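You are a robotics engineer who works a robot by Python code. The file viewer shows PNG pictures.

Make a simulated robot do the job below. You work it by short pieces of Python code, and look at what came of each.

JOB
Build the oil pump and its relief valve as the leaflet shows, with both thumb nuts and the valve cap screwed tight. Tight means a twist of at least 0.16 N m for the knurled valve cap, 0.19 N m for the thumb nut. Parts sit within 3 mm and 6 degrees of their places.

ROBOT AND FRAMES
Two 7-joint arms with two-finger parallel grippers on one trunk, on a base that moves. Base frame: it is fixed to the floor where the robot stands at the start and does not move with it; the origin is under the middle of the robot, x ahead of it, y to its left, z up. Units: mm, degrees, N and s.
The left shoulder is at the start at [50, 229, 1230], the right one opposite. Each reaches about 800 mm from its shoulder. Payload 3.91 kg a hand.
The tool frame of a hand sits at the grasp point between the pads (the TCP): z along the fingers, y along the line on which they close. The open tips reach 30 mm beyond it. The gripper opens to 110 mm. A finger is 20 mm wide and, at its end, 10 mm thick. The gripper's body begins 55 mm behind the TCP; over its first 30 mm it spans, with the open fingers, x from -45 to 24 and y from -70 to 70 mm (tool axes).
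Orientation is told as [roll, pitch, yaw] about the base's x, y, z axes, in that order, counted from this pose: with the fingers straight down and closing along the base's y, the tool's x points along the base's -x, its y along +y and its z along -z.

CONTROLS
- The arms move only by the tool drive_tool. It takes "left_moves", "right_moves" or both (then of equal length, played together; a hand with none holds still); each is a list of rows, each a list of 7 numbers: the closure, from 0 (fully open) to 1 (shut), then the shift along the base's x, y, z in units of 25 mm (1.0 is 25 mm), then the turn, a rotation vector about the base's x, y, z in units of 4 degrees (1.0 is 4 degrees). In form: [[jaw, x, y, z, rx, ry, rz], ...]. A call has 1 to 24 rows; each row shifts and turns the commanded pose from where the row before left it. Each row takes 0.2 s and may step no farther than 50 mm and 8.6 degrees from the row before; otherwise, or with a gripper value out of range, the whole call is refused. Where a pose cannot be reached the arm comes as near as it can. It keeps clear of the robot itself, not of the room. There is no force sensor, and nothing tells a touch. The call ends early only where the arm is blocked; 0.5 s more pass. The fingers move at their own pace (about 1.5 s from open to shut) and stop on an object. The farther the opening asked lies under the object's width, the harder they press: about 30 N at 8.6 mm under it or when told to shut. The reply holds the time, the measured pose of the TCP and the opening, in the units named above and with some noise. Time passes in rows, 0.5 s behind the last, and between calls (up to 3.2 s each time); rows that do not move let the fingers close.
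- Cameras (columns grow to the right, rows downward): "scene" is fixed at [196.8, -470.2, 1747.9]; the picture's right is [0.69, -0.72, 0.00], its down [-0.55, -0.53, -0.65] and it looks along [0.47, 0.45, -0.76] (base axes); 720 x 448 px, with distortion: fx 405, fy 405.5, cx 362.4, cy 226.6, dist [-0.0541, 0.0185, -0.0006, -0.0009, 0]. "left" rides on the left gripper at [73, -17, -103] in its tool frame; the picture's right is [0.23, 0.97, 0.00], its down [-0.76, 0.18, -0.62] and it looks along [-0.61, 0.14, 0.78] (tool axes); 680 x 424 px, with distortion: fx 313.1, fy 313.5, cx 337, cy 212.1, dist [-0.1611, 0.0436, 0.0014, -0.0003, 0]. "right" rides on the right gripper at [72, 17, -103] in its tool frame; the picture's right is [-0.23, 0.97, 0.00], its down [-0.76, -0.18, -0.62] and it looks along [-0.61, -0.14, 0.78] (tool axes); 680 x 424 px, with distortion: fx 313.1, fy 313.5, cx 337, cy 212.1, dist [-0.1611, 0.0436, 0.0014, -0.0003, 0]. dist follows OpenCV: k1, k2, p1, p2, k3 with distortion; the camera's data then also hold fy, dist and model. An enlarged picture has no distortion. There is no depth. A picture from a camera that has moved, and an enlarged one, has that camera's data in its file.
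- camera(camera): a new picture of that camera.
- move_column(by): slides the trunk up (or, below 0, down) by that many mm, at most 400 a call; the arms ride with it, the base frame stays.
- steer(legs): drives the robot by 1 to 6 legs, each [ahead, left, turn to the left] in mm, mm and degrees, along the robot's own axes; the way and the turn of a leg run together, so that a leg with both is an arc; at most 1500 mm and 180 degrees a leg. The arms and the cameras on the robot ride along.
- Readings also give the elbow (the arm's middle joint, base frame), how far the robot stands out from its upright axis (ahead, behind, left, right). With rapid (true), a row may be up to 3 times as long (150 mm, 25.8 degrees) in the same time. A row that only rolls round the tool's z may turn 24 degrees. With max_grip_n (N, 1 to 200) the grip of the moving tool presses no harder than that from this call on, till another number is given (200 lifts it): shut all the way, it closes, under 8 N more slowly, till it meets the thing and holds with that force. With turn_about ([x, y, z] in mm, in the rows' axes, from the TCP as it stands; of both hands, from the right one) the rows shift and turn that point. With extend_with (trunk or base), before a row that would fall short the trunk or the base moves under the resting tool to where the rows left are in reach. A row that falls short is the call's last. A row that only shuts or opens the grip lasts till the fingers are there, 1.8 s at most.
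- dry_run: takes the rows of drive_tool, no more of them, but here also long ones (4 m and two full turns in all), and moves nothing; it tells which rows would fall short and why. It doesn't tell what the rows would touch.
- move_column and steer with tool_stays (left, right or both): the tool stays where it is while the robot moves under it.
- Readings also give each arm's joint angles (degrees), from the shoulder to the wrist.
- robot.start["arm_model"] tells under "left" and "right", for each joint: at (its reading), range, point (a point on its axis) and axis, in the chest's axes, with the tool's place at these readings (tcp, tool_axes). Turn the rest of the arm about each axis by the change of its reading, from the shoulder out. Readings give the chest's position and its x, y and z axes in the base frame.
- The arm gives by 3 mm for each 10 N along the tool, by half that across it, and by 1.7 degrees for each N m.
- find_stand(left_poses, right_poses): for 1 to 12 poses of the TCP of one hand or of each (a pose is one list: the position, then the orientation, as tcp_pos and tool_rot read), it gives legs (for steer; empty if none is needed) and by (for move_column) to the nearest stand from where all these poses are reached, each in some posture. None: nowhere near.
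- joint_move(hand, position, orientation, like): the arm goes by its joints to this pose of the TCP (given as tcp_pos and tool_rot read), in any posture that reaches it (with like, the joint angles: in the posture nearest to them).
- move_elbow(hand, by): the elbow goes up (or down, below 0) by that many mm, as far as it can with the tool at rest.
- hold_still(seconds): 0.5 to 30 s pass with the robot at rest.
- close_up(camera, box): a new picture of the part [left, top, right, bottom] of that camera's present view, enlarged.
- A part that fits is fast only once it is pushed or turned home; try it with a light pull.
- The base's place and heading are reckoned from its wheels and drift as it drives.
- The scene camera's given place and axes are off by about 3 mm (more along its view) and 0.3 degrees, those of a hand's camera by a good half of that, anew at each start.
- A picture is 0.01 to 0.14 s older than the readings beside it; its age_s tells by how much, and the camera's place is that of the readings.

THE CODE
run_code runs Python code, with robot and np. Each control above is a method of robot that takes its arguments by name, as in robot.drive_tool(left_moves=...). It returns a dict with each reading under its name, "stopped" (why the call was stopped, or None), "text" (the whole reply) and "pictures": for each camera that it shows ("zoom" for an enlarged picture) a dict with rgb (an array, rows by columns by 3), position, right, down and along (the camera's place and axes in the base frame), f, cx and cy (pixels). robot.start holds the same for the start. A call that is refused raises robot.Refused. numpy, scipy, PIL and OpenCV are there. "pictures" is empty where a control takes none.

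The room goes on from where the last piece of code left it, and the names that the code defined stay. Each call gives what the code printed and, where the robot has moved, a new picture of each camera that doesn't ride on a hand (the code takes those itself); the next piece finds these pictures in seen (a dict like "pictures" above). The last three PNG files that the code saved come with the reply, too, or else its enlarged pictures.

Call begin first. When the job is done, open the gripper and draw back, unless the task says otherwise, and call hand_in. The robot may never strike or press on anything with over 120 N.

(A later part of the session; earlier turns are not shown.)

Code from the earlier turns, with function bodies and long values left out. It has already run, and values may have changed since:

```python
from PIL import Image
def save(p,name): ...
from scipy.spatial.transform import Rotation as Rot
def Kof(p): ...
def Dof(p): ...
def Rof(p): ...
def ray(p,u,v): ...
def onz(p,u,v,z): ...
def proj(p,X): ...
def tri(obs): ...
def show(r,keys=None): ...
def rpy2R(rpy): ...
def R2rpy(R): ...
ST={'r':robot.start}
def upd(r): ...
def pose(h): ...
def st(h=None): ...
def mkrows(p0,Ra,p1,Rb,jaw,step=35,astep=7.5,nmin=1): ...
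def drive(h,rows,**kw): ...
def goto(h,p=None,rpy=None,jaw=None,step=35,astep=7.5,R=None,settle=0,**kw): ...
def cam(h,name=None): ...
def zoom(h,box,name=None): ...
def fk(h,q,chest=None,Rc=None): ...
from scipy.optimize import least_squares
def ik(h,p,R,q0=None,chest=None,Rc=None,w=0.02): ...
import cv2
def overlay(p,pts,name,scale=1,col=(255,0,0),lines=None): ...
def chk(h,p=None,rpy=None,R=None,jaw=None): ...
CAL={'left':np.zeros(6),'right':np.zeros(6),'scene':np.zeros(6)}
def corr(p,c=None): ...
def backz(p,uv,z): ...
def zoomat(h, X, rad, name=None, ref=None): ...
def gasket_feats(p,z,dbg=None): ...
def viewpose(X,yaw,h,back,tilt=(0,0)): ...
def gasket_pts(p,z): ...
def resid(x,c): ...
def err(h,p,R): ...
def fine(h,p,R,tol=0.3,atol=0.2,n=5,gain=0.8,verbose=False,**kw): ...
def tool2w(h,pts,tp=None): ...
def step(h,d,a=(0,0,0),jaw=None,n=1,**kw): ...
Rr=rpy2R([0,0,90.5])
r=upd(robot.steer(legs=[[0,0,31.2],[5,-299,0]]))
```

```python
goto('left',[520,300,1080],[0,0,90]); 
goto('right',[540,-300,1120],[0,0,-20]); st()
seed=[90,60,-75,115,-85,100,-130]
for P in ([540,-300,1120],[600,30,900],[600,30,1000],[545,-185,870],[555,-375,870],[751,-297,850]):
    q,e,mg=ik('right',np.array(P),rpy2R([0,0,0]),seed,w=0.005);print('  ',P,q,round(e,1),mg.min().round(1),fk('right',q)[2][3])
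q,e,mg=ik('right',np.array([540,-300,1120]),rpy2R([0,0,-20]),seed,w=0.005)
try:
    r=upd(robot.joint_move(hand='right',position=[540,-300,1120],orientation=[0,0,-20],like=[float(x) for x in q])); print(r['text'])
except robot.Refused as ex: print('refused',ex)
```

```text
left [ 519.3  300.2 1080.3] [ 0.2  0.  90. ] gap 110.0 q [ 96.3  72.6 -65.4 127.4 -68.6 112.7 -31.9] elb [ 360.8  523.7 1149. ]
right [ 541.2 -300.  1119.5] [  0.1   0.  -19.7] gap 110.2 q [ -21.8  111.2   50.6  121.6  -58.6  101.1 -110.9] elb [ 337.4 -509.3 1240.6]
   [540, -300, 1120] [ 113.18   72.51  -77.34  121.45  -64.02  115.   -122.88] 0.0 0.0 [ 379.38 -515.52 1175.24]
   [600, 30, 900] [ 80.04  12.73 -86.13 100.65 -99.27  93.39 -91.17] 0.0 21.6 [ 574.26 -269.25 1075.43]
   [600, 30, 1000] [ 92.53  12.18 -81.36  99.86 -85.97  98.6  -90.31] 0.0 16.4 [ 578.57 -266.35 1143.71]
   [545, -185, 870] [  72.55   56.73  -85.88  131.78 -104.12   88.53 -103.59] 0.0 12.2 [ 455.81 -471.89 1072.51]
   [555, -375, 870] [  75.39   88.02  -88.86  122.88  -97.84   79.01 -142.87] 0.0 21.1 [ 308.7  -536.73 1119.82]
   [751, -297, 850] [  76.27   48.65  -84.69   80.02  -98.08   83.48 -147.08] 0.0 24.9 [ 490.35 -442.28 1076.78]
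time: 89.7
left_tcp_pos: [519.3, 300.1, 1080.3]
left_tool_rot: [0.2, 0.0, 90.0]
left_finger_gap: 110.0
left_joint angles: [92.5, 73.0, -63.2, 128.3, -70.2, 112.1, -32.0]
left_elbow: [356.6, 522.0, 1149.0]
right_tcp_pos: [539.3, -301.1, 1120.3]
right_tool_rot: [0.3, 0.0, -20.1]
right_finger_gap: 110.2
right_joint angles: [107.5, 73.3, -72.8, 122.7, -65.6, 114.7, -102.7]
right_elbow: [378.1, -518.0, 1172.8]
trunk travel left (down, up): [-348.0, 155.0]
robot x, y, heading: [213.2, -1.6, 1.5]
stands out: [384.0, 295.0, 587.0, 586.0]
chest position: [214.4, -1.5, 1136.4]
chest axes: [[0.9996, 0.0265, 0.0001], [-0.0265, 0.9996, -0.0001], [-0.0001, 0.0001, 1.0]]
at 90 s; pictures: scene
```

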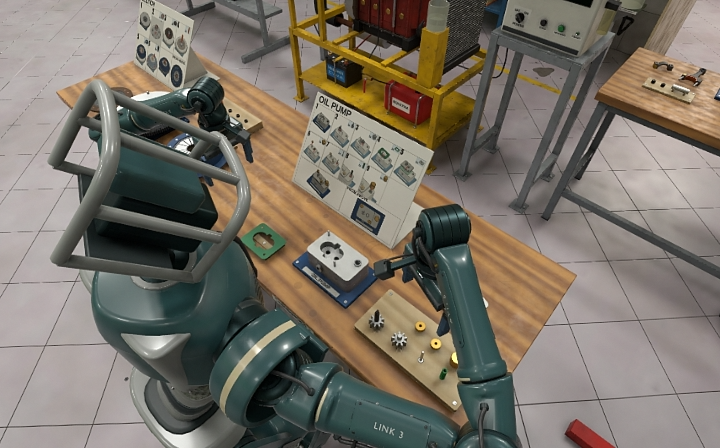

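```python
PC=np.array([600,15,890.])
PV=[]
goto('right',[570,-100,1050],[0,0,0])
for i,(yaw,h,back,tilt) in enumerate([(0,85,15,(0,0)),(50,90,25,(0,0)),(-45,100,30,(0,-20)),(-90,85,30,(0,0)),(-135,100,10,(0,20)),(-180,90,15,(0,0))]):
    P,R=viewpose(PC,yaw,h,back,tilt)
    r=goto('right',P,R=R,settle=2); st('right')
    if 'out of reach' in r['text']: print(r['text']); break
    f=cam('right'); PV.append(zoomat('right',PC,68,None,f)); PV[-1]['full']=f
def sheet(ps,name,cols=2):
    ims=[np.asarray(p['rgb'] if isinstance(p,dict) else p).astype(np.uint8) for p in ps]
    H=max(i.shape[0] for i in ims);W=max(i.shape[1] for i in ims);rows=(len(ims)+cols-1)//cols
    S=np.zeros((rows*H,cols*W,3),np.uint8)
    for k,i in enumerate(ims): S[k//cols*H:k//cols*H+i.shape[0],k%cols*W:k%cols*W+i.shape[1]]=i
    Image.fromarray(S).save(name)
sheet(PV[:4],'a.png'); sheet(PV[4:],'b.png')
```

```text
right [584.4  15.6 976. ] [-0.2 -0.3 -0.3] gap 110.2 q [ 96.3  15.6 -89.6 106.1 -83.8  90.5 -87.7] elb [ 573.7 -283.2 1162.4]
right [585.3  -5.5 979.6] [ 0.6  0.1 50.3] gap 110.2 q [  94.4   19.5  -86.8  108.5  -84.1   92.8 -139.5] elb [ 569.7 -303.7 1151.4]
right [554.4  59.4 973. ] [ -0.1 -20.1 -45.3] gap 110.2 q [104.1  -3.3 -96.9 102.6 -87.3  97.4 -29. ] elb [ 571.6 -181.8 1200.7]
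right [600.3  45.3 976. ] [ -0.2  -0.1 -89.7] gap 110.2 q [ 98.1   9.8 -91.9  97.7 -82.   88.4  -1. ] elb [ 577.1 -251.3 1173. ]
right [582.5  -1.7 987.6] [   0.    20.3 -135.5] gap 110.2 q [ 99.1  27.7 -91.6 123.6 -98.4  75.6  55.1] elb [ 553.8 -347.1 1173.8]
right [614.1  14.3 979.9] [   0.1    0.  -179.9] gap 110.2 q [ 99.1  15.1 -93.1  99.7 -81.4  87.9  85.7] elb [ 570.  -278.9 1180.3]
at 104 s; pictures: scene, a.png, b.png
```

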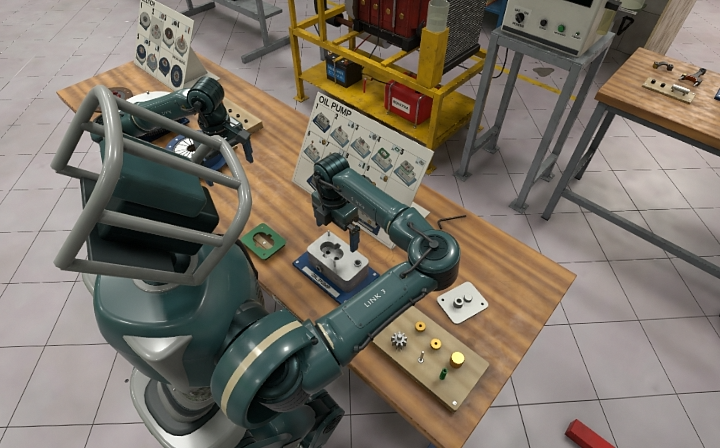

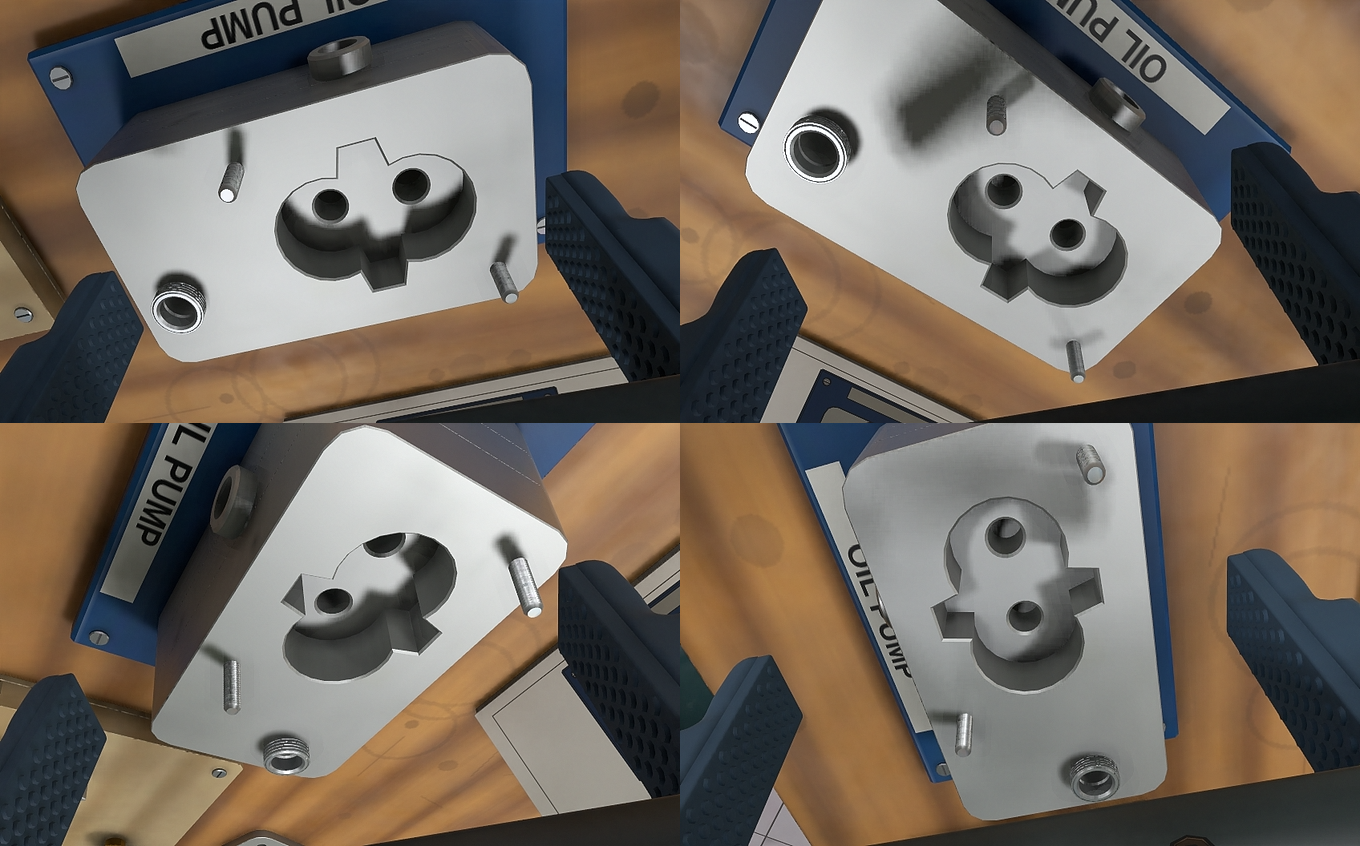

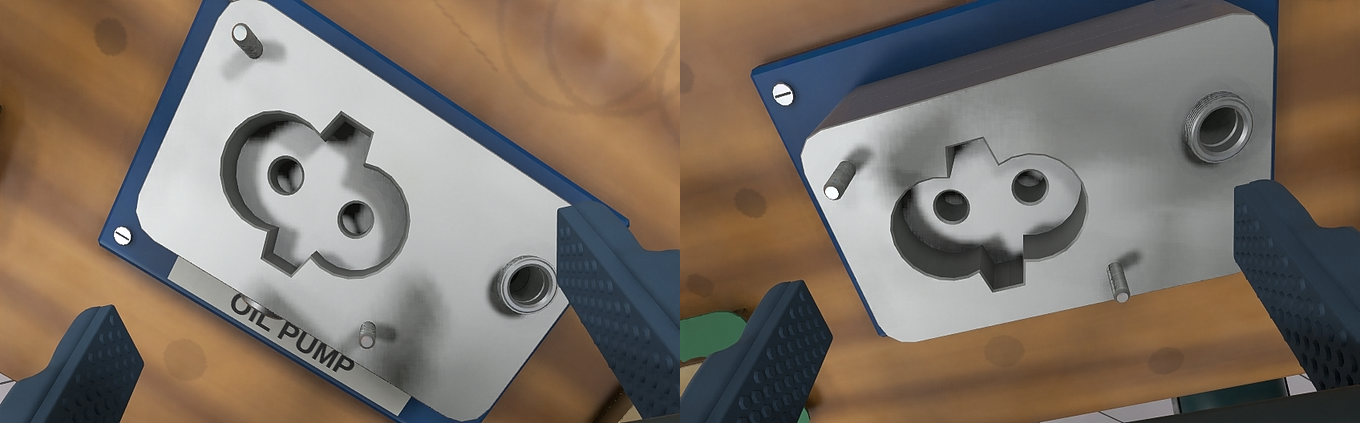

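```python
O={'A':{0:(227,195),1:(315,128),2:(233,285),3:(283,327),4:(366,341),5:(442,297)},
'B':{0:(511,297),1:(397,377),2:(535,188),3:(415,50),4:(240,33),5:(152,192)},
'idl':{0:(330,205),1:(323,190),2:(334,178),3:(344,192),4:(356,219),5:(349,185)},
'drv':{0:(411,185),1:(388,234),3:(325,112),4:(286,175),5:(271,206)},
'val':{0:(178,311),1:(134,150),2:(286,339),3:(415,359),4:(531,285),5:(541,130)},
'n1':{0:(373,292),1:(329,304),2:(420,231),3:(423,180),4:(374,131),5:(303,138)},
'n2':{0:(407,286),1:(349,287),2:(441,210),3:(420,146),4:(342,111),5:(266,146)},
}
O['n1'][1]=(301,286);O['n2'][1]=(329,304)
def ba(O,V,c0=None,sig=0.25,fixcal=False):
    names=list(O); X0=np.array([tri([(V[i],*uv) for i,uv in O[n].items()])[0] for n in names])
    def res(x):
        c=c0 if fixcal else x[-6:]; Q={i:corr(V[i],c) for i in range(len(V))}; r=[]
        for k,n in enumerate(names):
            X=x[3*k:3*k+3]
            for i,uv in O[n].items():
                q=Q[i]; r.append((proj(q,X)[0]-uv)*((X-q['position'])@q['along'])/q['f'])
        return np.concatenate(r)
    s=least_squares(lambda x:np.r_[res(x)/sig,x[-6:-3]/1.8,x[-3:]/0.18],np.r_[X0.ravel(),np.zeros(6)])
    r=res(s.x).reshape(-1,2);k=0
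    for j,n in enumerate(names):
        print(n,s.x[3*j:3*j+3],r[k:k+len(O[n])].ravel());k+=len(O[n])
    print('cal',s.x[-6:],np.sqrt(np.diag(np.linalg.inv(s.jac.T@s.jac)))[-6:])
    return {n:s.x[3*j:3*j+3] for j,n in enumerate(names)},s.x[-6:]
F,c=ba(O,PV)
print(np.linalg.norm(F['A']-F['B']),np.linalg.norm(F['idl']-F['drv']),(F['A']+F['B'])/2,(F['idl']+F['drv'])/2)
```

```text
A [573.11 -15.21 909.3 ] [ 0.49 -0.72  0.43 -0.27 -0.14  0.8   0.27  0.26  0.7   0.27 -0.78 -0.5 ]
B [632.53  70.32 909.43] [-0.24 -0.79  0.59  0.24 -0.33  0.42  0.36  0.14  0.4   0.13 -0.8  -0.28]
idl [603.26  11.25 865.09] [ 0.23 -0.62  0.3  -0.02 -0.2   0.21  0.77  0.24  0.29  0.12 -0.34  0.03]
drv [602.32  43.82 865.96] [ 0.05 -0.41  0.07 -0.02  0.39  0.43  0.19  0.19 -0.62 -0.05]
val [619.07 -54.53 895.53] [-0.14 -0.61 -0.01  0.73  0.07 -0.17  0.37  0.21 -0.02  0.74 -0.12 -0.26]
n1 [632.13  21.81 888.85] [ 0.08 -0.92  0.02  0.19 -0.48  0.71  0.57  0.02 -0.04  0.49 -0.83 -0.47]
n2 [631.95  34.8  889.4 ] [-0.51 -0.96 -0.55 -0.26  0.41  0.81 -0.02 -0.21  0.04 -0.   -0.93  0.19]
cal [-0.98  0.91 -5.31 -0.62  0.05 -0.1 ] [0.43 0.51 1.19 0.1  0.12 0.13]
104.14174484033983 32.588953928230346 [602.82  27.55 909.37] [602.79  27.54 865.52]
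at 104 s; pictures: none, as the robot has not moved
```

```python
goto('right',[600,-60,1010],[0,0,-90])
TV=[]
for X,yaw,h,back,tilt,rad in [([547,-225,860],0,85,10,(0,0),45),([547,-225,860],-70,100,15,(0,-15),45),([580,-335,860],-70,95,15,(0,-15),55),([580,-335,860],0,85,15,(0,0),55)]:
    P,R=viewpose(X,yaw,h,back,tilt)
    r=goto('right',P,R=R,settle=2); st('right')
    if 'out of reach' in r['text']: print(r['text']); break
    f=cam('right'); TV.append(zoomat('right',X,rad,None,f)); TV[-1]['full']=f
sheet(TV,'a.png')
```

```text
right [ 538.7 -223.6  945.6] [0.1 0.  0. ] gap 110.2 q [  86.5   66.5  -85.5  135.5  -90.    91.8 -109.5] elb [ 417.  -502.  1125.3]
right [ 532.5 -188.1  951.3] [ -0.2 -15.  -69.9] gap 110.2 q [ 93.6  48.3 -92.7 137.  -93.5 102.4 -20.5] elb [ 496.2 -442.7 1141.4]
right [ 566.8 -297.7  947.6] [ -0.2 -15.  -69.8] gap 110.2 q [  92.5   70.7  -92.7  132.7 -100.5   99.5  -47.5] elb [ 398.8 -512.6 1135.2]
right [ 564.8 -334.7  946.1] [ 0.3  0.1 -0.5] gap 110.2 q [  89.5   82.9  -88.5  125.9  -89.1   90.7 -134.9] elb [ 337.2 -531.6 1132.8]
at 116 s; pictures: scene, a.png
```

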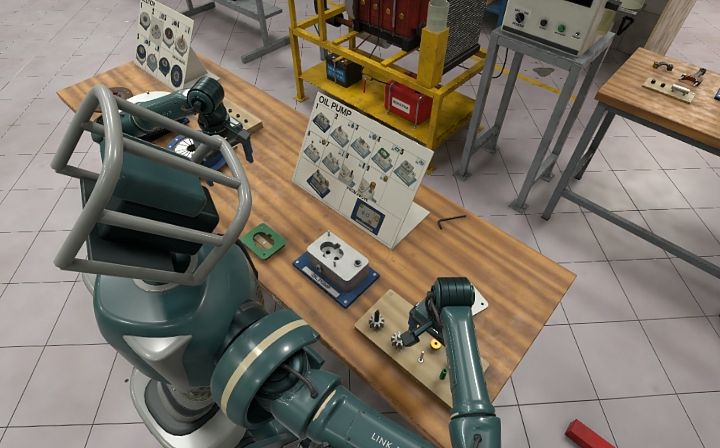

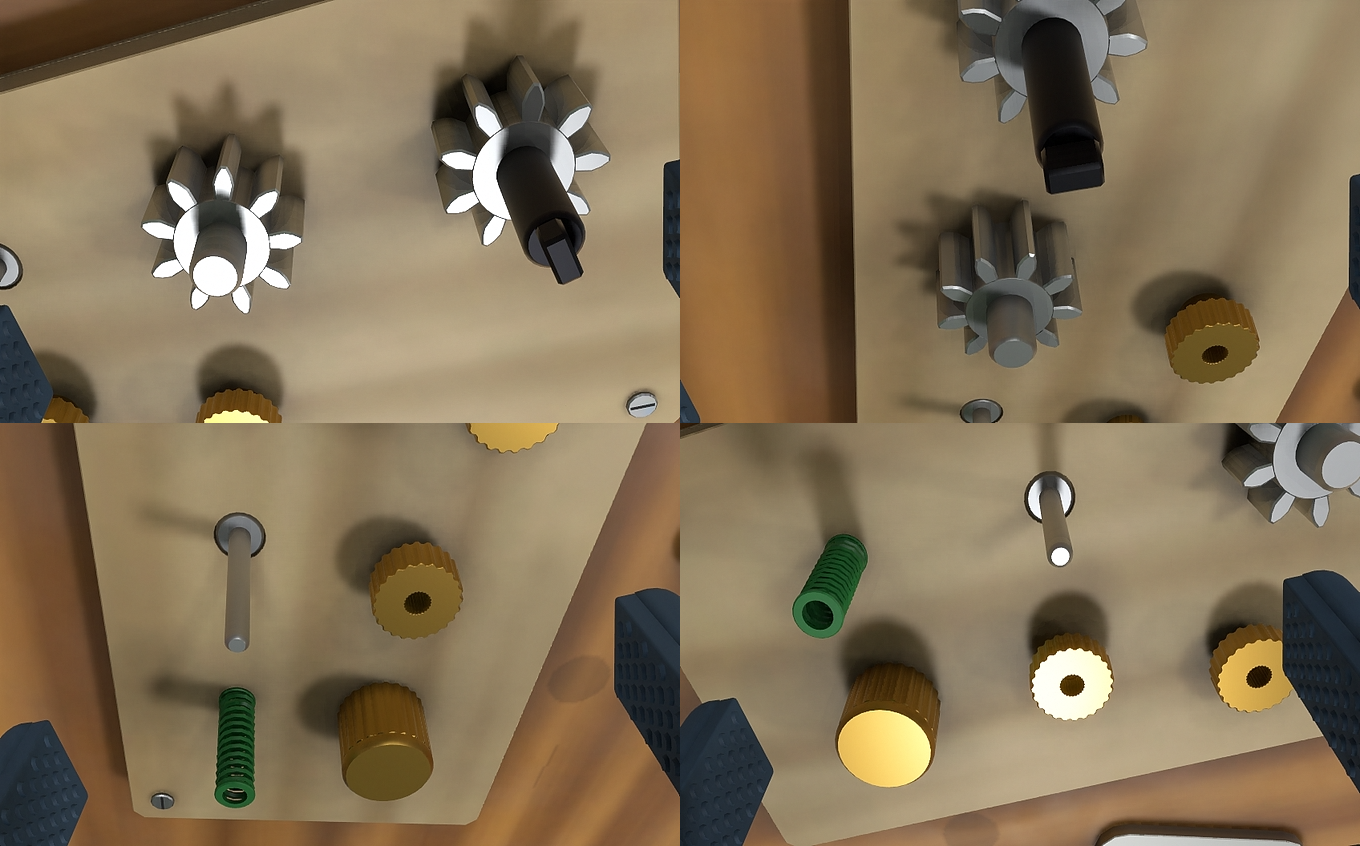

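```python
from scipy.ndimage import map_coordinates, gaussian_filter
def Rz(a): return Rot.from_euler('z',a,degrees=True).as_matrix()
def circ(c,r,a0=0,a1=360,n=24):
    a=np.radians(np.linspace(a0,a1,n,endpoint=(a1-a0)<360)); 
    return np.c_[c[0]+r*np.cos(a),c[1]+r*np.sin(a),np.full(n,c[2])],np.c_[-np.sin(a),np.cos(a),np.zeros(n)]
def seg(a,b,n=10,m=0.1):
    a=np.array(a,float);b=np.array(b,float);t=np.linspace(m,1-m,n)[:,None]
    return a+(b-a)*t,np.tile((b-a)/np.linalg.norm(b-a),(n,1))
PM=dict(hw=44,y1=56,y0=-104,c=16,rp=20.3,d=23,rh=6.6,hs=20,rs=2.4,vx=13.9,vy=-80.7,vh=6.5,vri=7,nx=28.5,ny=6.3)
def pump_edges(m,parts=('top','rim','holes','studs','valve','notch')):
    E=[]
    if 'top' in parts:
        E+=[seg([s*m['hw'],m['y0']+10,0],[s*m['hw'],m['y1']-10,0],24,0.02) for s in(-1,1)]+[seg([-m['hw']+10,y,0],[m['hw']-10,y,0],14,0.02) for y in (m['y0'],m['y1'])]
    if 'rim' in parts: E+=[circ([0,m['c'],0],m['rp'],-20,200,26),circ([0,-m['c'],0],m['rp'],160,380,26)]
    if 'holes' in parts: E+=[circ([0,s*m['c'],-m['d']],m['rh'],n=20) for s in(-1,1)]
    if 'studs' in parts: E+=[circ([s*30,s*41,m['hs']],m['rs'],n=12) for s in(-1,1)]
    if 'valve' in parts: E+=[circ([m['vx'],m['vy'],m['vh']],m['vri'],n=20)]
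    if 'notch' in parts:
        for s in(-1,1):
            E+=[seg([s*m['nx'],-m['ny'],0],[s*m['nx'],m['ny'],0],5,0.15)]+[seg([s*m['nx'],t*m['ny'],0],[s*19.5,t*m['ny'],0],4,0.2) for t in(-1,1)]
    return np.vstack([e[0] for e in E]),np.vstack([e[1] for e in E])
def fproj(q,X):
    c=(np.atleast_2d(X)-q['position'])@Rof(q).T; x=c[:,0]/c[:,2];y=c[:,1]/c[:,2]
    if 'dist' in q:
        k1,k2,p1,p2,k3=q['dist'];r2=x*x+y*y;f=1+k1*r2+k2*r2*r2
        x,y=x*f+2*p1*x*y+p2*(r2+2*x*x),y*f+p1*(r2+2*y*y)+2*p2*x*y
    return np.c_[q['f']*x+q['cx'],q.get('fy',q['f'])*y+q['cy']],c[:,2]
def find_edges(q,X,T,wmm,minG=4,sig=0.7):
    uv,d=fproj(q,X); t=fproj(q,X+0.1*T)[0]-uv; t/=np.linalg.norm(t,axis=1)[:,None]; nrm=np.c_[-t[:,1],t[:,0]]
    if 'sm' not in q: q['sm']=gaussian_filter(np.asarray(q['rgb'],float),(sig,sig,0))
    w=max(1.5,wmm*q['f']/np.median(d)); s=np.arange(-w-.5,w+.51,0.25)
    prof=np.zeros((len(X),len(s),3))
    for k in(-1,0,1):
        P=uv[:,None]+nrm[:,None]*s[None,:,None]+k*t[:,None]
        for ch in range(3): prof[...,ch]+=map_coordinates(q['sm'][...,ch],[P[...,1],P[...,0]],order=1,mode='nearest')/3
    g=np.linalg.norm(prof[:,4:]-prof[:,:-4],axis=2)/np.sqrt(3); s=s[2:-2]
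    i=(g*np.exp(-0.5*(s/(1.3*w))**2)).argmax(1); gm=g[np.arange(len(X)),i]
    H,W=q['sm'].shape[:2]
    ok=(gm>minG)&(i>0)&(i<len(s)-1)&(uv[:,0]>3)&(uv[:,0]<W-4)&(uv[:,1]>3)&(uv[:,1]<H-4)&(d>0)
    return uv+nrm*s[i][:,None],nrm,ok
def shifted(q,e,about):
    # camera moved by e[:3] and turned by e[3:] (deg) about a point
    Rm=Rot.from_rotvec(np.radians(e[3:6])).as_matrix(); o=dict(q); o['position']=about+Rm@(q['position']-about)+e[:3]
    o['right'],o['down'],o['along']=Rof(q)@Rm.T; return o
for p in PV: p['sm']=gaussian_filter(np.asarray(p['rgb'],float),(0.7,0.7,0))
keys=list(PM)
def mpts(m): return dict(A=[-30,-41,m['hs']],B=[30,41,m['hs']],idl=[0,-m['c'],-m['d']],drv=[0,m['c'],-m['d']],val=[m['vx'],m['vy'],m['vh']],n1=[m['nx'],-m['ny'],0],n2=[m['nx'],m['ny'],0])
def unpack(x):
    m=dict(zip(keys,x[:len(keys)]));k=len(keys);return m,x[k:k+4],x[k+4:k+10],x[k+10:].reshape(-1,6)
def priors(x):
    m,pp,c,e=unpack(x); return np.r_[c[:3]/1.8,c[3:]/0.18,(e[:,:3]/0.7).ravel(),(e[:,3:]/0.15).ravel(),(x[:len(keys)]-np.array(list(PM.values())))/5]
def camsof(x):
    m,pp,c,e=unpack(x); return [shifted(corr(p,c),e[i],p['tcp'][0]) for i,p in enumerate(PV)]
def res_pts(x):
    m,pp,c,e=unpack(x);Q=camsof(x);M=mpts(m);r=[]
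    for n in O:
        X=Rz(pp[3])@np.array(M[n])+pp[:3]
        for i,uv in O[n].items():
            u,d=fproj(Q[i],X); r.append((u[0]-uv)*d/Q[i]['f'])
    return np.concatenate(r)
x=np.r_[list(PM.values()),602.8,27.5,889,1.45,np.zeros(6+36)]
x=least_squares(lambda x:np.r_[res_pts(x)/0.2,priors(x)],x).x
m,pp,c,e=unpack(x);print({k:round(float(v),2) for k,v in m.items()},pp,c,e,np.std(res_pts(x)),sep='\n')
def dots(q,X,scale=1,col=(255,0,0),im=None):
    if im is None:
        im=np.ascontiguousarray(np.asarray(q['rgb']).astype(np.uint8)).copy()
        if scale!=1: im=cv2.resize(im,None,fx=scale,fy=scale,interpolation=cv2.INTER_CUBIC)
    for u,v in (fproj(q,X)[0]+.5)*scale-.5:
        if abs(u)<4000 and abs(v)<4000: cv2.circle(im,(int(round(u*16)),int(round(v*16))),14,col,-1,cv2.LINE_AA,4)
    return im
X,T=pump_edges(m); sheet([dots(q,X@Rz(pp[3]).T+pp[:3]) for q in camsof(x)[:4]],'a.png')
```

```text
{'hw': 44.0, 'y1': 56.0, 'y0': -104.0, 'c': 15.99, 'rp': 20.3, 'd': 23.53, 'rh': 6.6, 'hs': 20.1, 'rs': 2.4, 'vx': 13.99, 'vy': -80.64, 'vh': 6.11, 'vri': 7.0, 'nx': 28.58, 'ny': 6.34}
[602.72  27.26 887.88   1.23]
[-0.38  0.66  0.68 -0.2  -0.09 -0.02]
[[-0.39  0.24 -0.96 -0.08  0.01 -0.12]
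 [-0.3   0.23  0.45 -0.09 -0.09  0.01]
 [ 0.14 -0.63  0.24  0.07  0.07  0.08]
 [ 0.15 -0.05  0.45 -0.12 -0.07  0.08]
 [-0.25 -0.42 -0.31 -0.01  0.05 -0.08]
 [ 0.66  0.63  0.13 -0.04  0.06  0.03]]
0.24788983791355257
at 116 s; pictures: a.png
```

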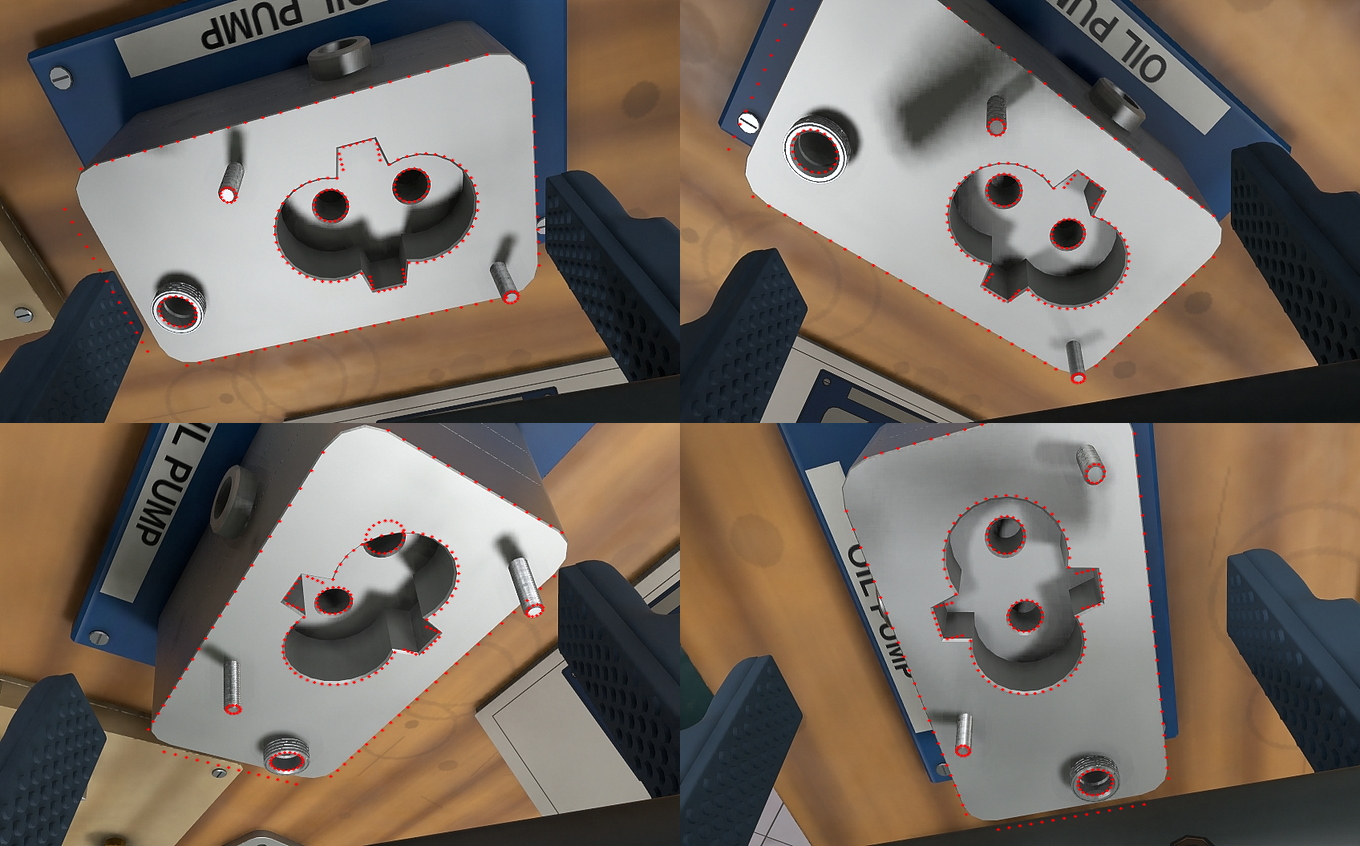

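```python
PM['y0']=-98; x[keys.index('y0')]=-98
PARTS=('top','rim','holes','studs','valve')
for w in (1.5,1.0,0.7):
    m,pp,c,e=unpack(x);Q=camsof(x);X,T=pump_edges(m,PARTS);Rp=Rz(pp[3])
    ED=[find_edges(q,X@Rp.T+pp[:3],T@Rp.T,w) for q in Q]
    def res_e(x):
        m,pp,c,e=unpack(x);Q=camsof(x);X,T=pump_edges(m,PARTS);Xw=X@Rz(pp[3]).T+pp[:3];r=[]
        for q,(uv,n,ok) in zip(Q,ED):
            u,d=fproj(q,Xw); r.append((((u-uv)*n).sum(1)*d/q['f'])[ok])
        return np.concatenate(r)
    rob=lambda r,s: np.sign(r)*np.sqrt(np.log1p((r/s)**2))
    x=least_squares(lambda x:np.r_[rob(res_e(x),0.15),res_pts(x)/0.4,priors(x)],x).x
    print(w,np.median(abs(res_e(x))),len(res_e(x)))
m,pp,c,e=unpack(x);print({k:round(float(v),2) for k,v in m.items()},pp,c,e,np.std(res_pts(x)),sep='\n')
X,T=pump_edges(m,PARTS); sheet([dots(q,X@Rz(pp[3]).T+pp[:3]) for q in camsof(x)[2:]],'a.png')
```

```text
1.5 0.06906554025716354 1229
1.0 0.052490342845795054 1178
0.7 0.043828320068593205 1184
{'hw': 43.69, 'y1': 55.77, 'y0': -97.69, 'c': 15.91, 'rp': 20.15, 'd': 21.82, 'rh': 7.2, 'hs': 20.98, 'rs': 1.94, 'vx': 13.9, 'vy': -79.85, 'vh': 6.98, 'vri': 6.92, 'nx': 28.71, 'ny': 6.34}
[602.59  27.23 888.16   1.28]
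[-0.42  0.81  0.54 -0.22 -0.05  0.  ]
[[-0.48  0.27 -0.98 -0.09 -0.07  0.04]
 [-0.    0.06  0.71 -0.    0.11  0.08]
 [ 0.2  -0.43  0.09 -0.03 -0.04  0.02]
 [ 0.2  -0.03 -0.17 -0.16 -0.   -0.05]
 [-0.23 -0.51  0.22  0.06 -0.04  0.02]
 [ 0.32  0.64  0.13  0.05  0.   -0.13]]
0.42023415729760455
at 116 s; pictures: a.png
```

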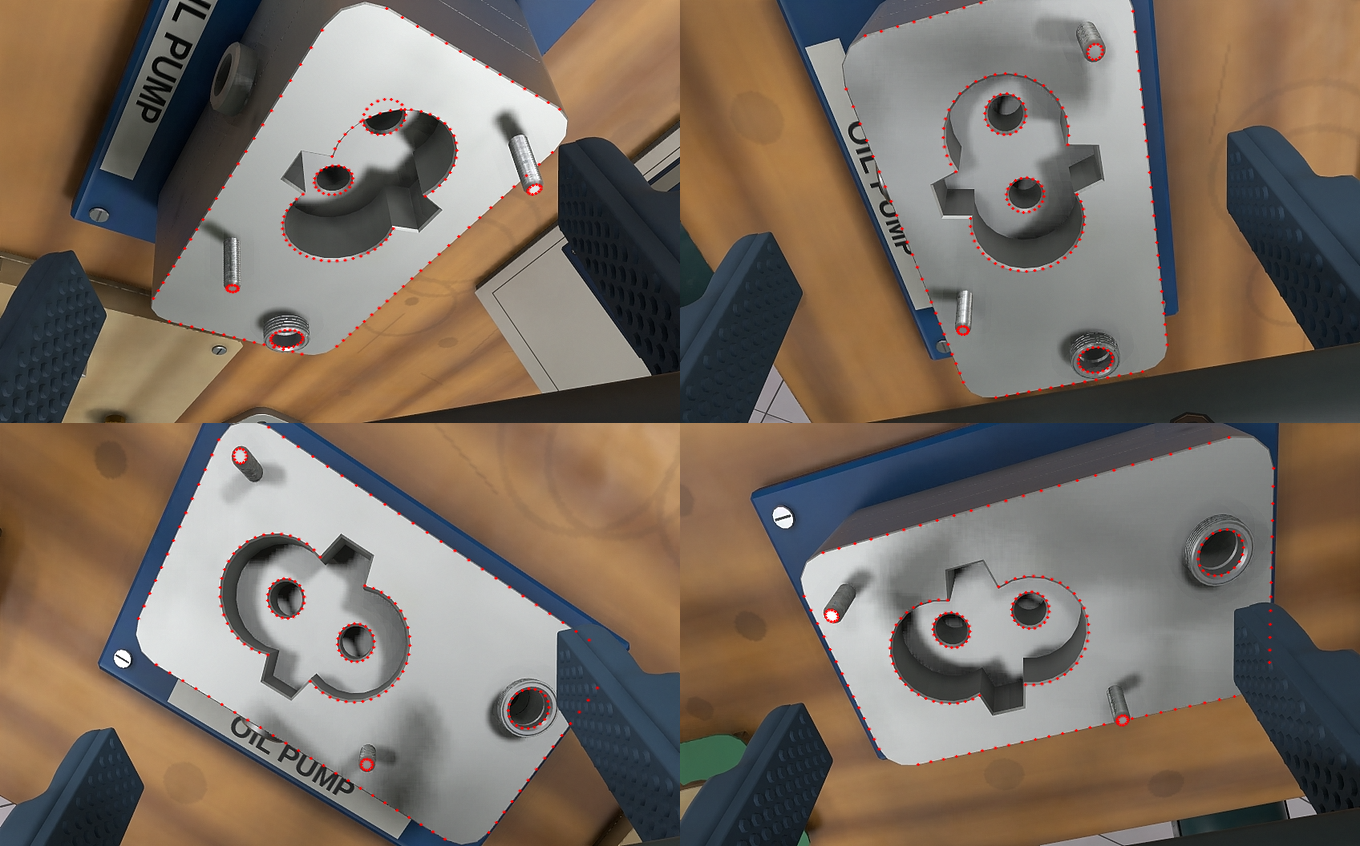

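```python
CAL['right']=c.copy(); PMOD=dict(m); PP=pp.copy(); RP=Rz(PP[3])
def P2W(X): return np.array(X,float)@RP.T+PP[:3]
def W2P(X): return (np.array(X,float)-PP[:3])@RP
TQ=[corr(p) for p in TV]
OT={'idl_stub':{0:(215,275),1:(333,352)},'idl_top':{0:(222,241),1:(330,311)},'drv_top':{0:(525,170),1:(372,45)},'tang':{0:(567,263),1:(395,178)},
'nut1':{1:(534,353),3:(579,254)},'nut2':{2:(417,179),3:(392,262)},'cap':{2:(387,348),3:(204,326)},'pl_top':{2:(236,221),3:(380,133)},'pl_head':{2:(240,112),3:(369,73)},'spr_top':{2:(235,371),3:(138,190)}}
TP={}
for n,o in OT.items():
    TP[n],e_=tri([(TQ[i],*uv) for i,uv in o.items()]); print(n,TP[n],np.array(e_))
def rect(q,C,half,ppm=10,R=np.eye(3),grid=None):
    # top view of the plane through C: picture right = -y, up = +x (of the axes R)
    n=int(2*half*ppm); a=(np.arange(n)+.5)/ppm-half
    U,V=np.meshgrid(a,a); X=np.c_[-V.ravel(),-U.ravel(),np.zeros(n*n)]@R.T+np.array(C)
    uv=fproj(q,X)[0].astype(np.float32)
    im=cv2.remap(np.asarray(q['rgb']).astype(np.uint8),uv[:,0].reshape(n,n),uv[:,1].reshape(n,n),cv2.INTER_CUBIC)
    if grid is not None:
        for r_ in grid: cv2.circle(im,(int((n/2-.5)*16),)*2,int(r_*ppm*16),(255,0,0),1,cv2.LINE_AA,4)
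        cv2.drawMarker(im,(n//2,n//2),(255,0,0),cv2.MARKER_CROSS,10,1)
    return im
sheet([rect(TQ[i],TP[n],23,10,grid=[12,19.5]) for n in('drv_top','idl_top') for i in (0,1)],'a.png')
```

```text
idl_stub [ 548.02 -253.57  875.04] [0.17 0.17]
idl_top [ 547.69 -253.36  860.54] [0.78 0.78]
drv_top [ 546.13 -183.79  861.21] [0.53 0.53]
tang [ 546.38 -183.53  903.52] [0.09 0.09]
nut1 [ 608.75 -269.54  856.39] [0.78 0.78]
nut2 [ 599.66 -323.47  855.7 ] [0.19 0.19]
cap [ 601.88 -381.95  865.31] [0.04 0.04]
pl_top [ 550.92 -319.42  883.92] [0. 0.]
pl_head [ 550.95 -319.53  837.11] [0.27 0.27]
spr_top [ 552.25 -379.28  879.93] [0.36 0.36]
at 116 s; pictures: a.png
```

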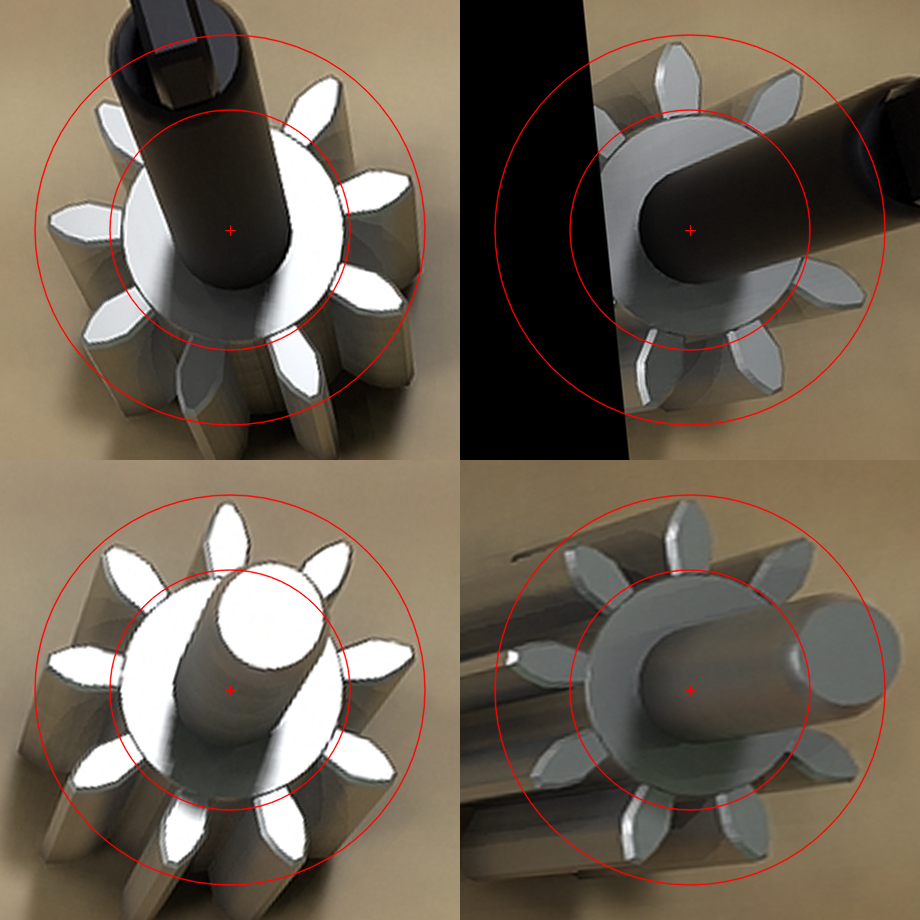

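```python
def gap2jaw(g): return float(1-g/110.)
TOOTH=np.array([[11.9,1.75],[13.2,1.9],[14.5,2.05],[16,1.75],[17.2,1.3],[18.1,0.8]])
def gear_edges(ph,sc=1.0):
    X=[];T=[]
    for k in range(9):
        Rk=Rz(ph+40*k)
        for s in(-1,1):
            P=np.c_[TOOTH[:,0],s*TOOTH[:,1],np.zeros(6)]; t=np.gradient(P,axis=0); t/=np.linalg.norm(t,axis=1)[:,None]
            X.append(P@Rk.T);T.append(t@Rk.T)
        X.append([Rk@[18.75,0,0]]);T.append([Rk@[0,1,0]])
        a,b=circ([0,0,0],11.1,ph+40*k+13,ph+40*k+27,3);X.append(a);T.append(b)
    return np.vstack(X)*sc,np.vstack(T)
rob=lambda r,s: np.sign(r)*np.sqrt(np.log1p((r/s)**2))
def fit_model(qs,model,x0,sig,ws=(1.5,1.0,0.6),minG=4):
    x0=np.array(x0,float);x=x0.copy();sig=np.array(sig,float)
    for w in ws:
        X,T=model(x);ED=[find_edges(q,X,T,w,minG) for q in qs]
        def res(x):
            X,T=model(x);r=[]
            for q,(uv,n,ok) in zip(qs,ED):
                u,d=fproj(q,X); r.append((((u-uv)*n).sum(1)*d/q['f'])[ok])
            return np.concatenate(r)
        x=least_squares(lambda x:np.r_[rob(res(x),max(0.15,w/4)),(x-x0)/sig],x).x
    r=res(x); return x,(int((abs(r)<0.25).sum()),len(r),round(float(np.median(abs(r))),3))
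def gear_model(x):
    X,T=gear_edges(x[3]); return X+x[:3],T
for n,ph in(('drv_top',6),('idl_top',1)):
    for i in(0,1):
        print(n,i,fit_model([TQ[i]],gear_model,np.r_[TP[n][:2],861.2,ph],[2,2,0.01,5]),fit_model([TQ[i]],gear_model,np.r_[TP[n][:2],861.2,ph],[2,2,3,5]))
DG=np.array([546.2,-183.8,861.2]); Rd=rpy2R([0,0,0])
goto('right',[546.2,-183.8,960],R=Rd,jaw=gap2jaw(40)); goto('right',[546.2,-183.8,940],R=Rd,step=10,settle=1); fine('right',[546.2,-183.8,940],Rd,0.6,0.3,3); st('right')
q=corr(zoomat('right',DG+[0,0,10],35))
xg,info=fit_model([q],gear_model,np.r_[DG,6],[2,2,0.01,5]);print(xg,info)
def tips(h,g=None,tp=None,zr=(0,30)):
    g=ST['r'][h+'_finger_gap'] if g is None else g; X=[]
    for s in(-1,1):
        X+=[seg([-10,s*g/2,30],[10,s*g/2,30],9,0)[0]]+[seg([t*10,s*g/2,zr[0]],[t*10,s*g/2,30],10,0)[0] for t in(-1,1)]
    return tool2w(h,np.vstack(X),tp)
Image.fromarray(dots(q,tips('right'),2,(0,255,0),dots(q,gear_model(xg)[0],2))).save('a.png')
```

```text
drv_top 0 (array([ 546.  , -184.1 ,  861.2 ,    5.69]), (72, 128, 0.139)) (array([ 547.97, -183.49,  856.61,    6.23]), (105, 127, 0.135))
drv_top 1 (array([ 546.42, -184.15,  861.2 ,    6.4 ]), (61, 82, 0.129)) (array([ 547.02, -185.86,  858.26,    6.52]), (55, 80, 0.178))
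idl_top 0 (array([ 547.57, -253.35,  861.2 ,    0.75]), (81, 139, 0.13)) (array([ 549.62, -254.44,  856.63,    1.28]), (128, 138, 0.111))
idl_top 1 (array([ 548.07, -253.13,  861.2 ,    1.58]), (91, 125, 0.159)) (array([ 548.04, -252.93,  861.41,    1.54]), (89, 125, 0.151))
right [ 546.7 -183.4  939.3] [ 0.  -0.1  0. ] gap 40.4 q [  90.1   56.9  -90.   133.1  -90.    90.  -102.4] elb [ 462.1 -473.4 1131.3]
[ 547.23 -183.11  861.2     6.88] (81, 132, 0.139)
at 120 s; pictures: scene, a.png
```

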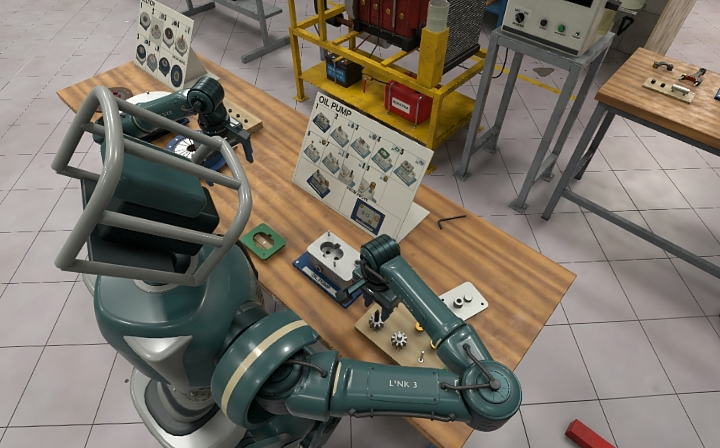

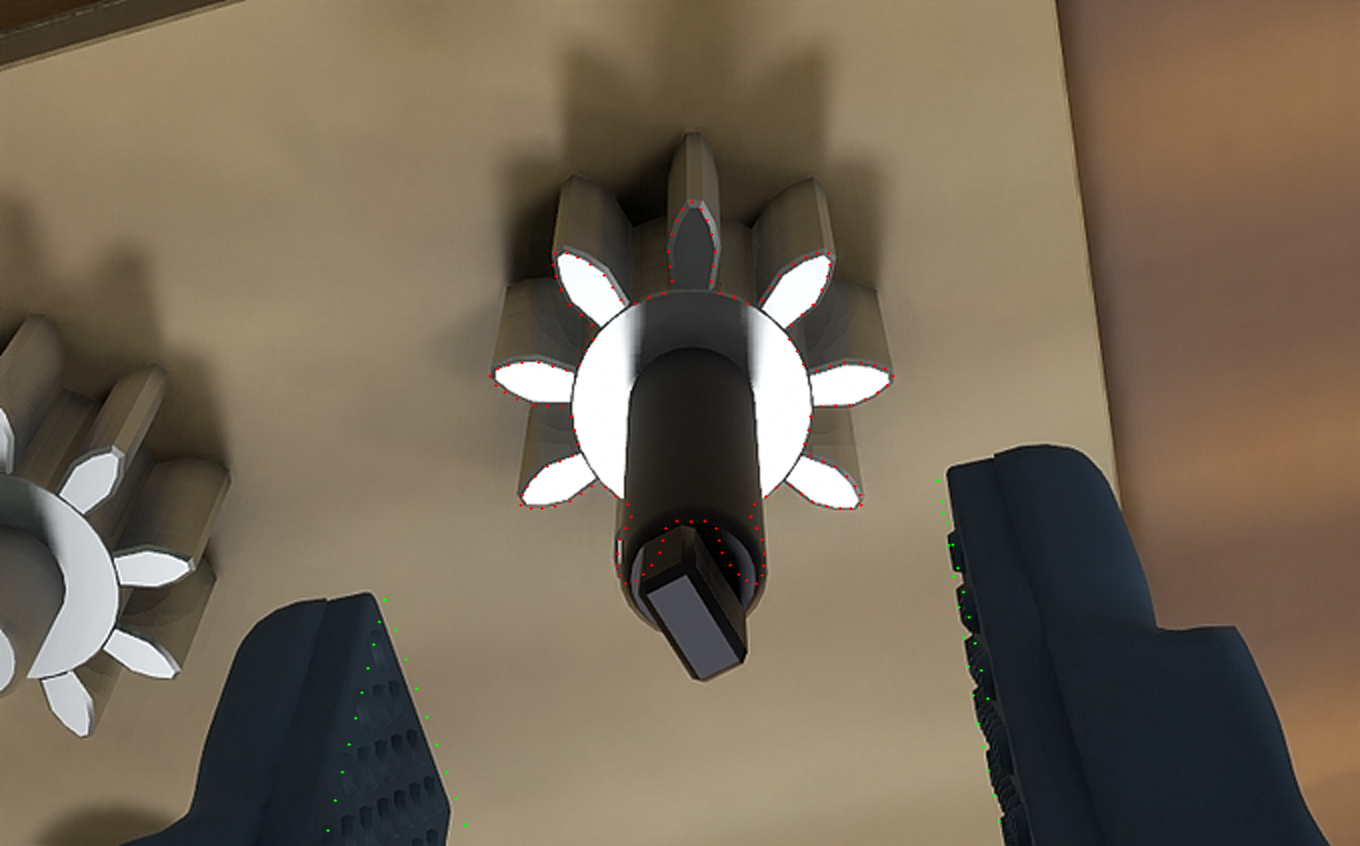

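```python
def w2tool(h,X,tp=None):
    p0,R=pose(h) if tp is None else tp; return (np.array(X,float)-p0)@R
goto('right',[547,-183.3,897],R=Rd,step=8,settle=1,jaw=gap2jaw(30)); st('right')
q=corr(zoomat('right',DG+[0,0,5],30))
xg,info=fit_model([q],gear_model,np.r_[DG,6],[2,2,0.01,5]);print(xg,info,'in tool',w2tool('right',xg[:3]))
Image.fromarray(dots(q,tips('right'),2,(0,255,0),dots(q,gear_model(xg)[0],2))).save('a.png')
```

```text
right [ 546.2 -183.6  898.8] [ 0.  -0.1  0. ] gap 30.3 q [  84.6   56.7  -93.4  132.5  -97.6   86.2 -102.3] elb [ 465.7 -471.5 1109.6]
[ 548.22 -183.81  861.2     6.94] (72, 116, 0.125) in tool [-1.95 -0.21 37.6 ]
at 122 s; pictures: scene, a.png
```

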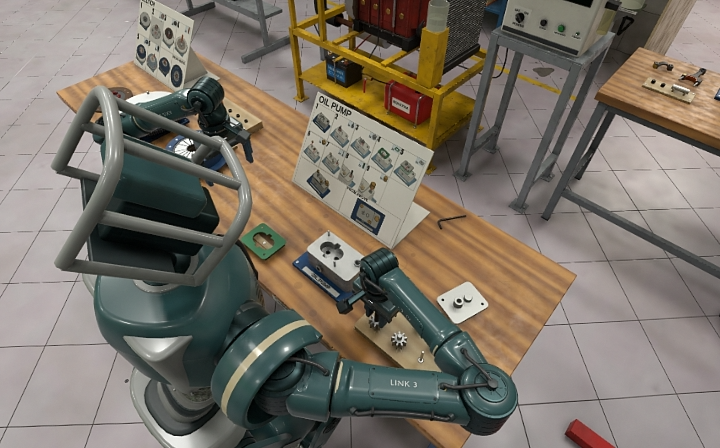

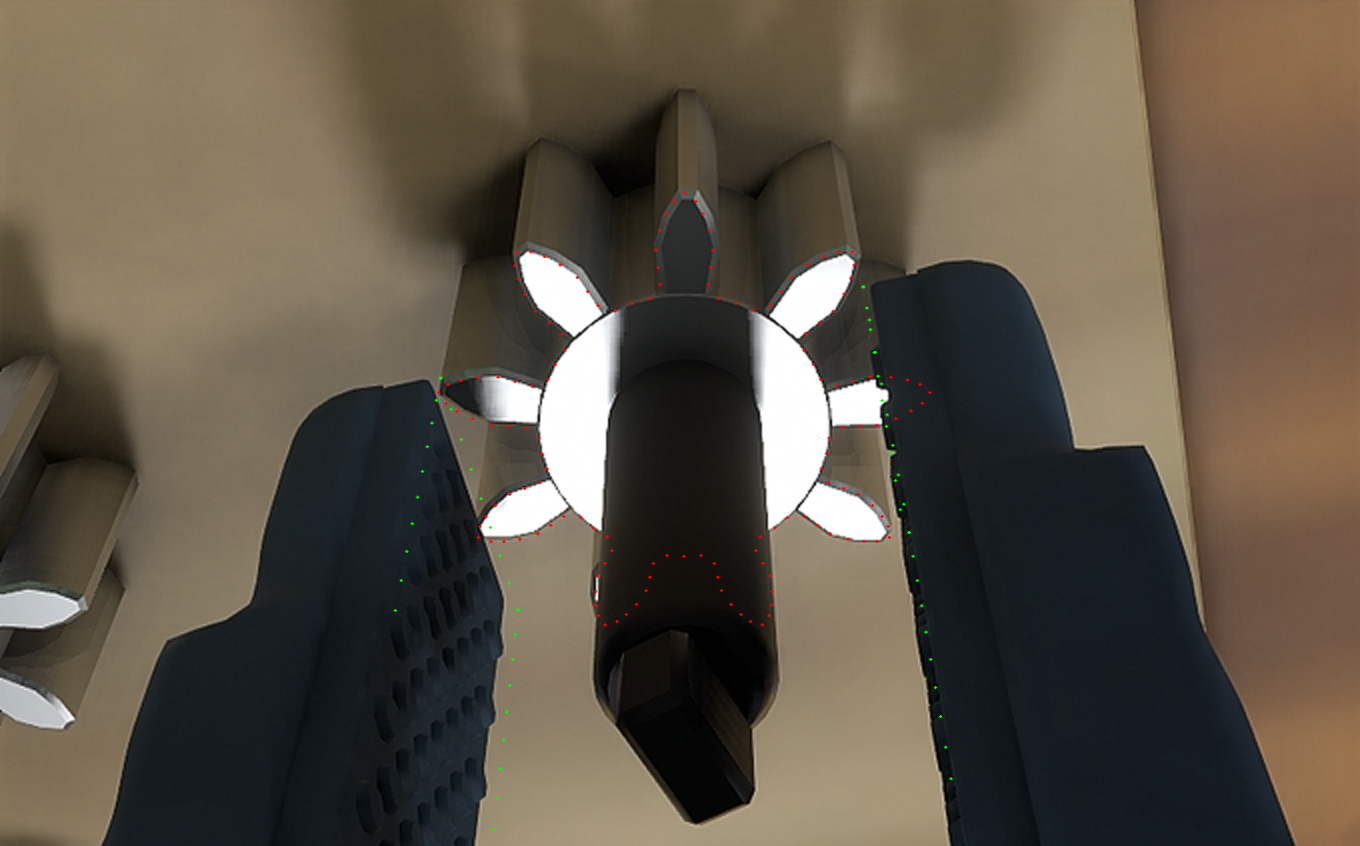

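```python
step('right',[1.0,0,-1.0]); st('right')
step('right',[0,0,0],jaw=1.0,max_grip_n=20); step('right',[0,0,0],n=2); st('right')
BOX=[250,110,450,300]
q=corr(zoom('right',BOX)); xg,info=fit_model([q],gear_model,np.r_[xg],[2,2,0.01,5]);print(xg,info,'in tool',w2tool('right',xg[:3]))
GT=w2tool('right',xg[:3]); a=dots(q,gear_model(xg)[0])
step('right',[0,0,12],n=4); st('right'); step('right',[0,0,48],n=6); st('right')
q=corr(zoom('right',BOX)); xg,info=fit_model([q],gear_model,np.r_[tool2w('right',GT)[0],xg[3]],[2,2,0.01,5]);print(xg,info,'in tool',w2tool('right',xg[:3]))
sheet([a,dots(q,gear_model(xg)[0])],'a.png')
```

```text
right [ 548.8 -183.3  897.2] [0. 0. 0.] gap 30.3 q [  84.5   56.5  -93.5  132.1  -97.7   86.1 -102.6] elb [ 462.3 -469.9 1109.1]
right [ 549.  -183.   897.2] [-0.3  0.2  0.4] gap 11.7 q [  84.5   56.2  -93.5  131.8  -97.4   86.4 -103. ] elb [ 465.3 -470.2 1108.9]
[ 547.5  -184.29  861.2     6.68] (38, 50, 0.116) in tool [ 1.39 -1.09 36.01]
right [ 548.3 -184.8  909.2] [-0.3  0.2  0.3] gap 11.7 q [  85.8   56.4  -92.3  132.2  -95.4   87.7 -102.9] elb [ 466.4 -471.7 1113.2]
right [ 547.6 -183.6  956.4] [-0.4  0.3  0.5] gap 11.7 q [  91.    56.4  -87.2  132.4  -87.    92.7 -102.8] elb [ 465.  -470.7 1135.3]
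[ 548.16 -185.95  920.4     7.36] (39, 50, 0.168) in tool [-0.73 -2.1  36.01]
at 127 s; pictures: scene, a.png
```

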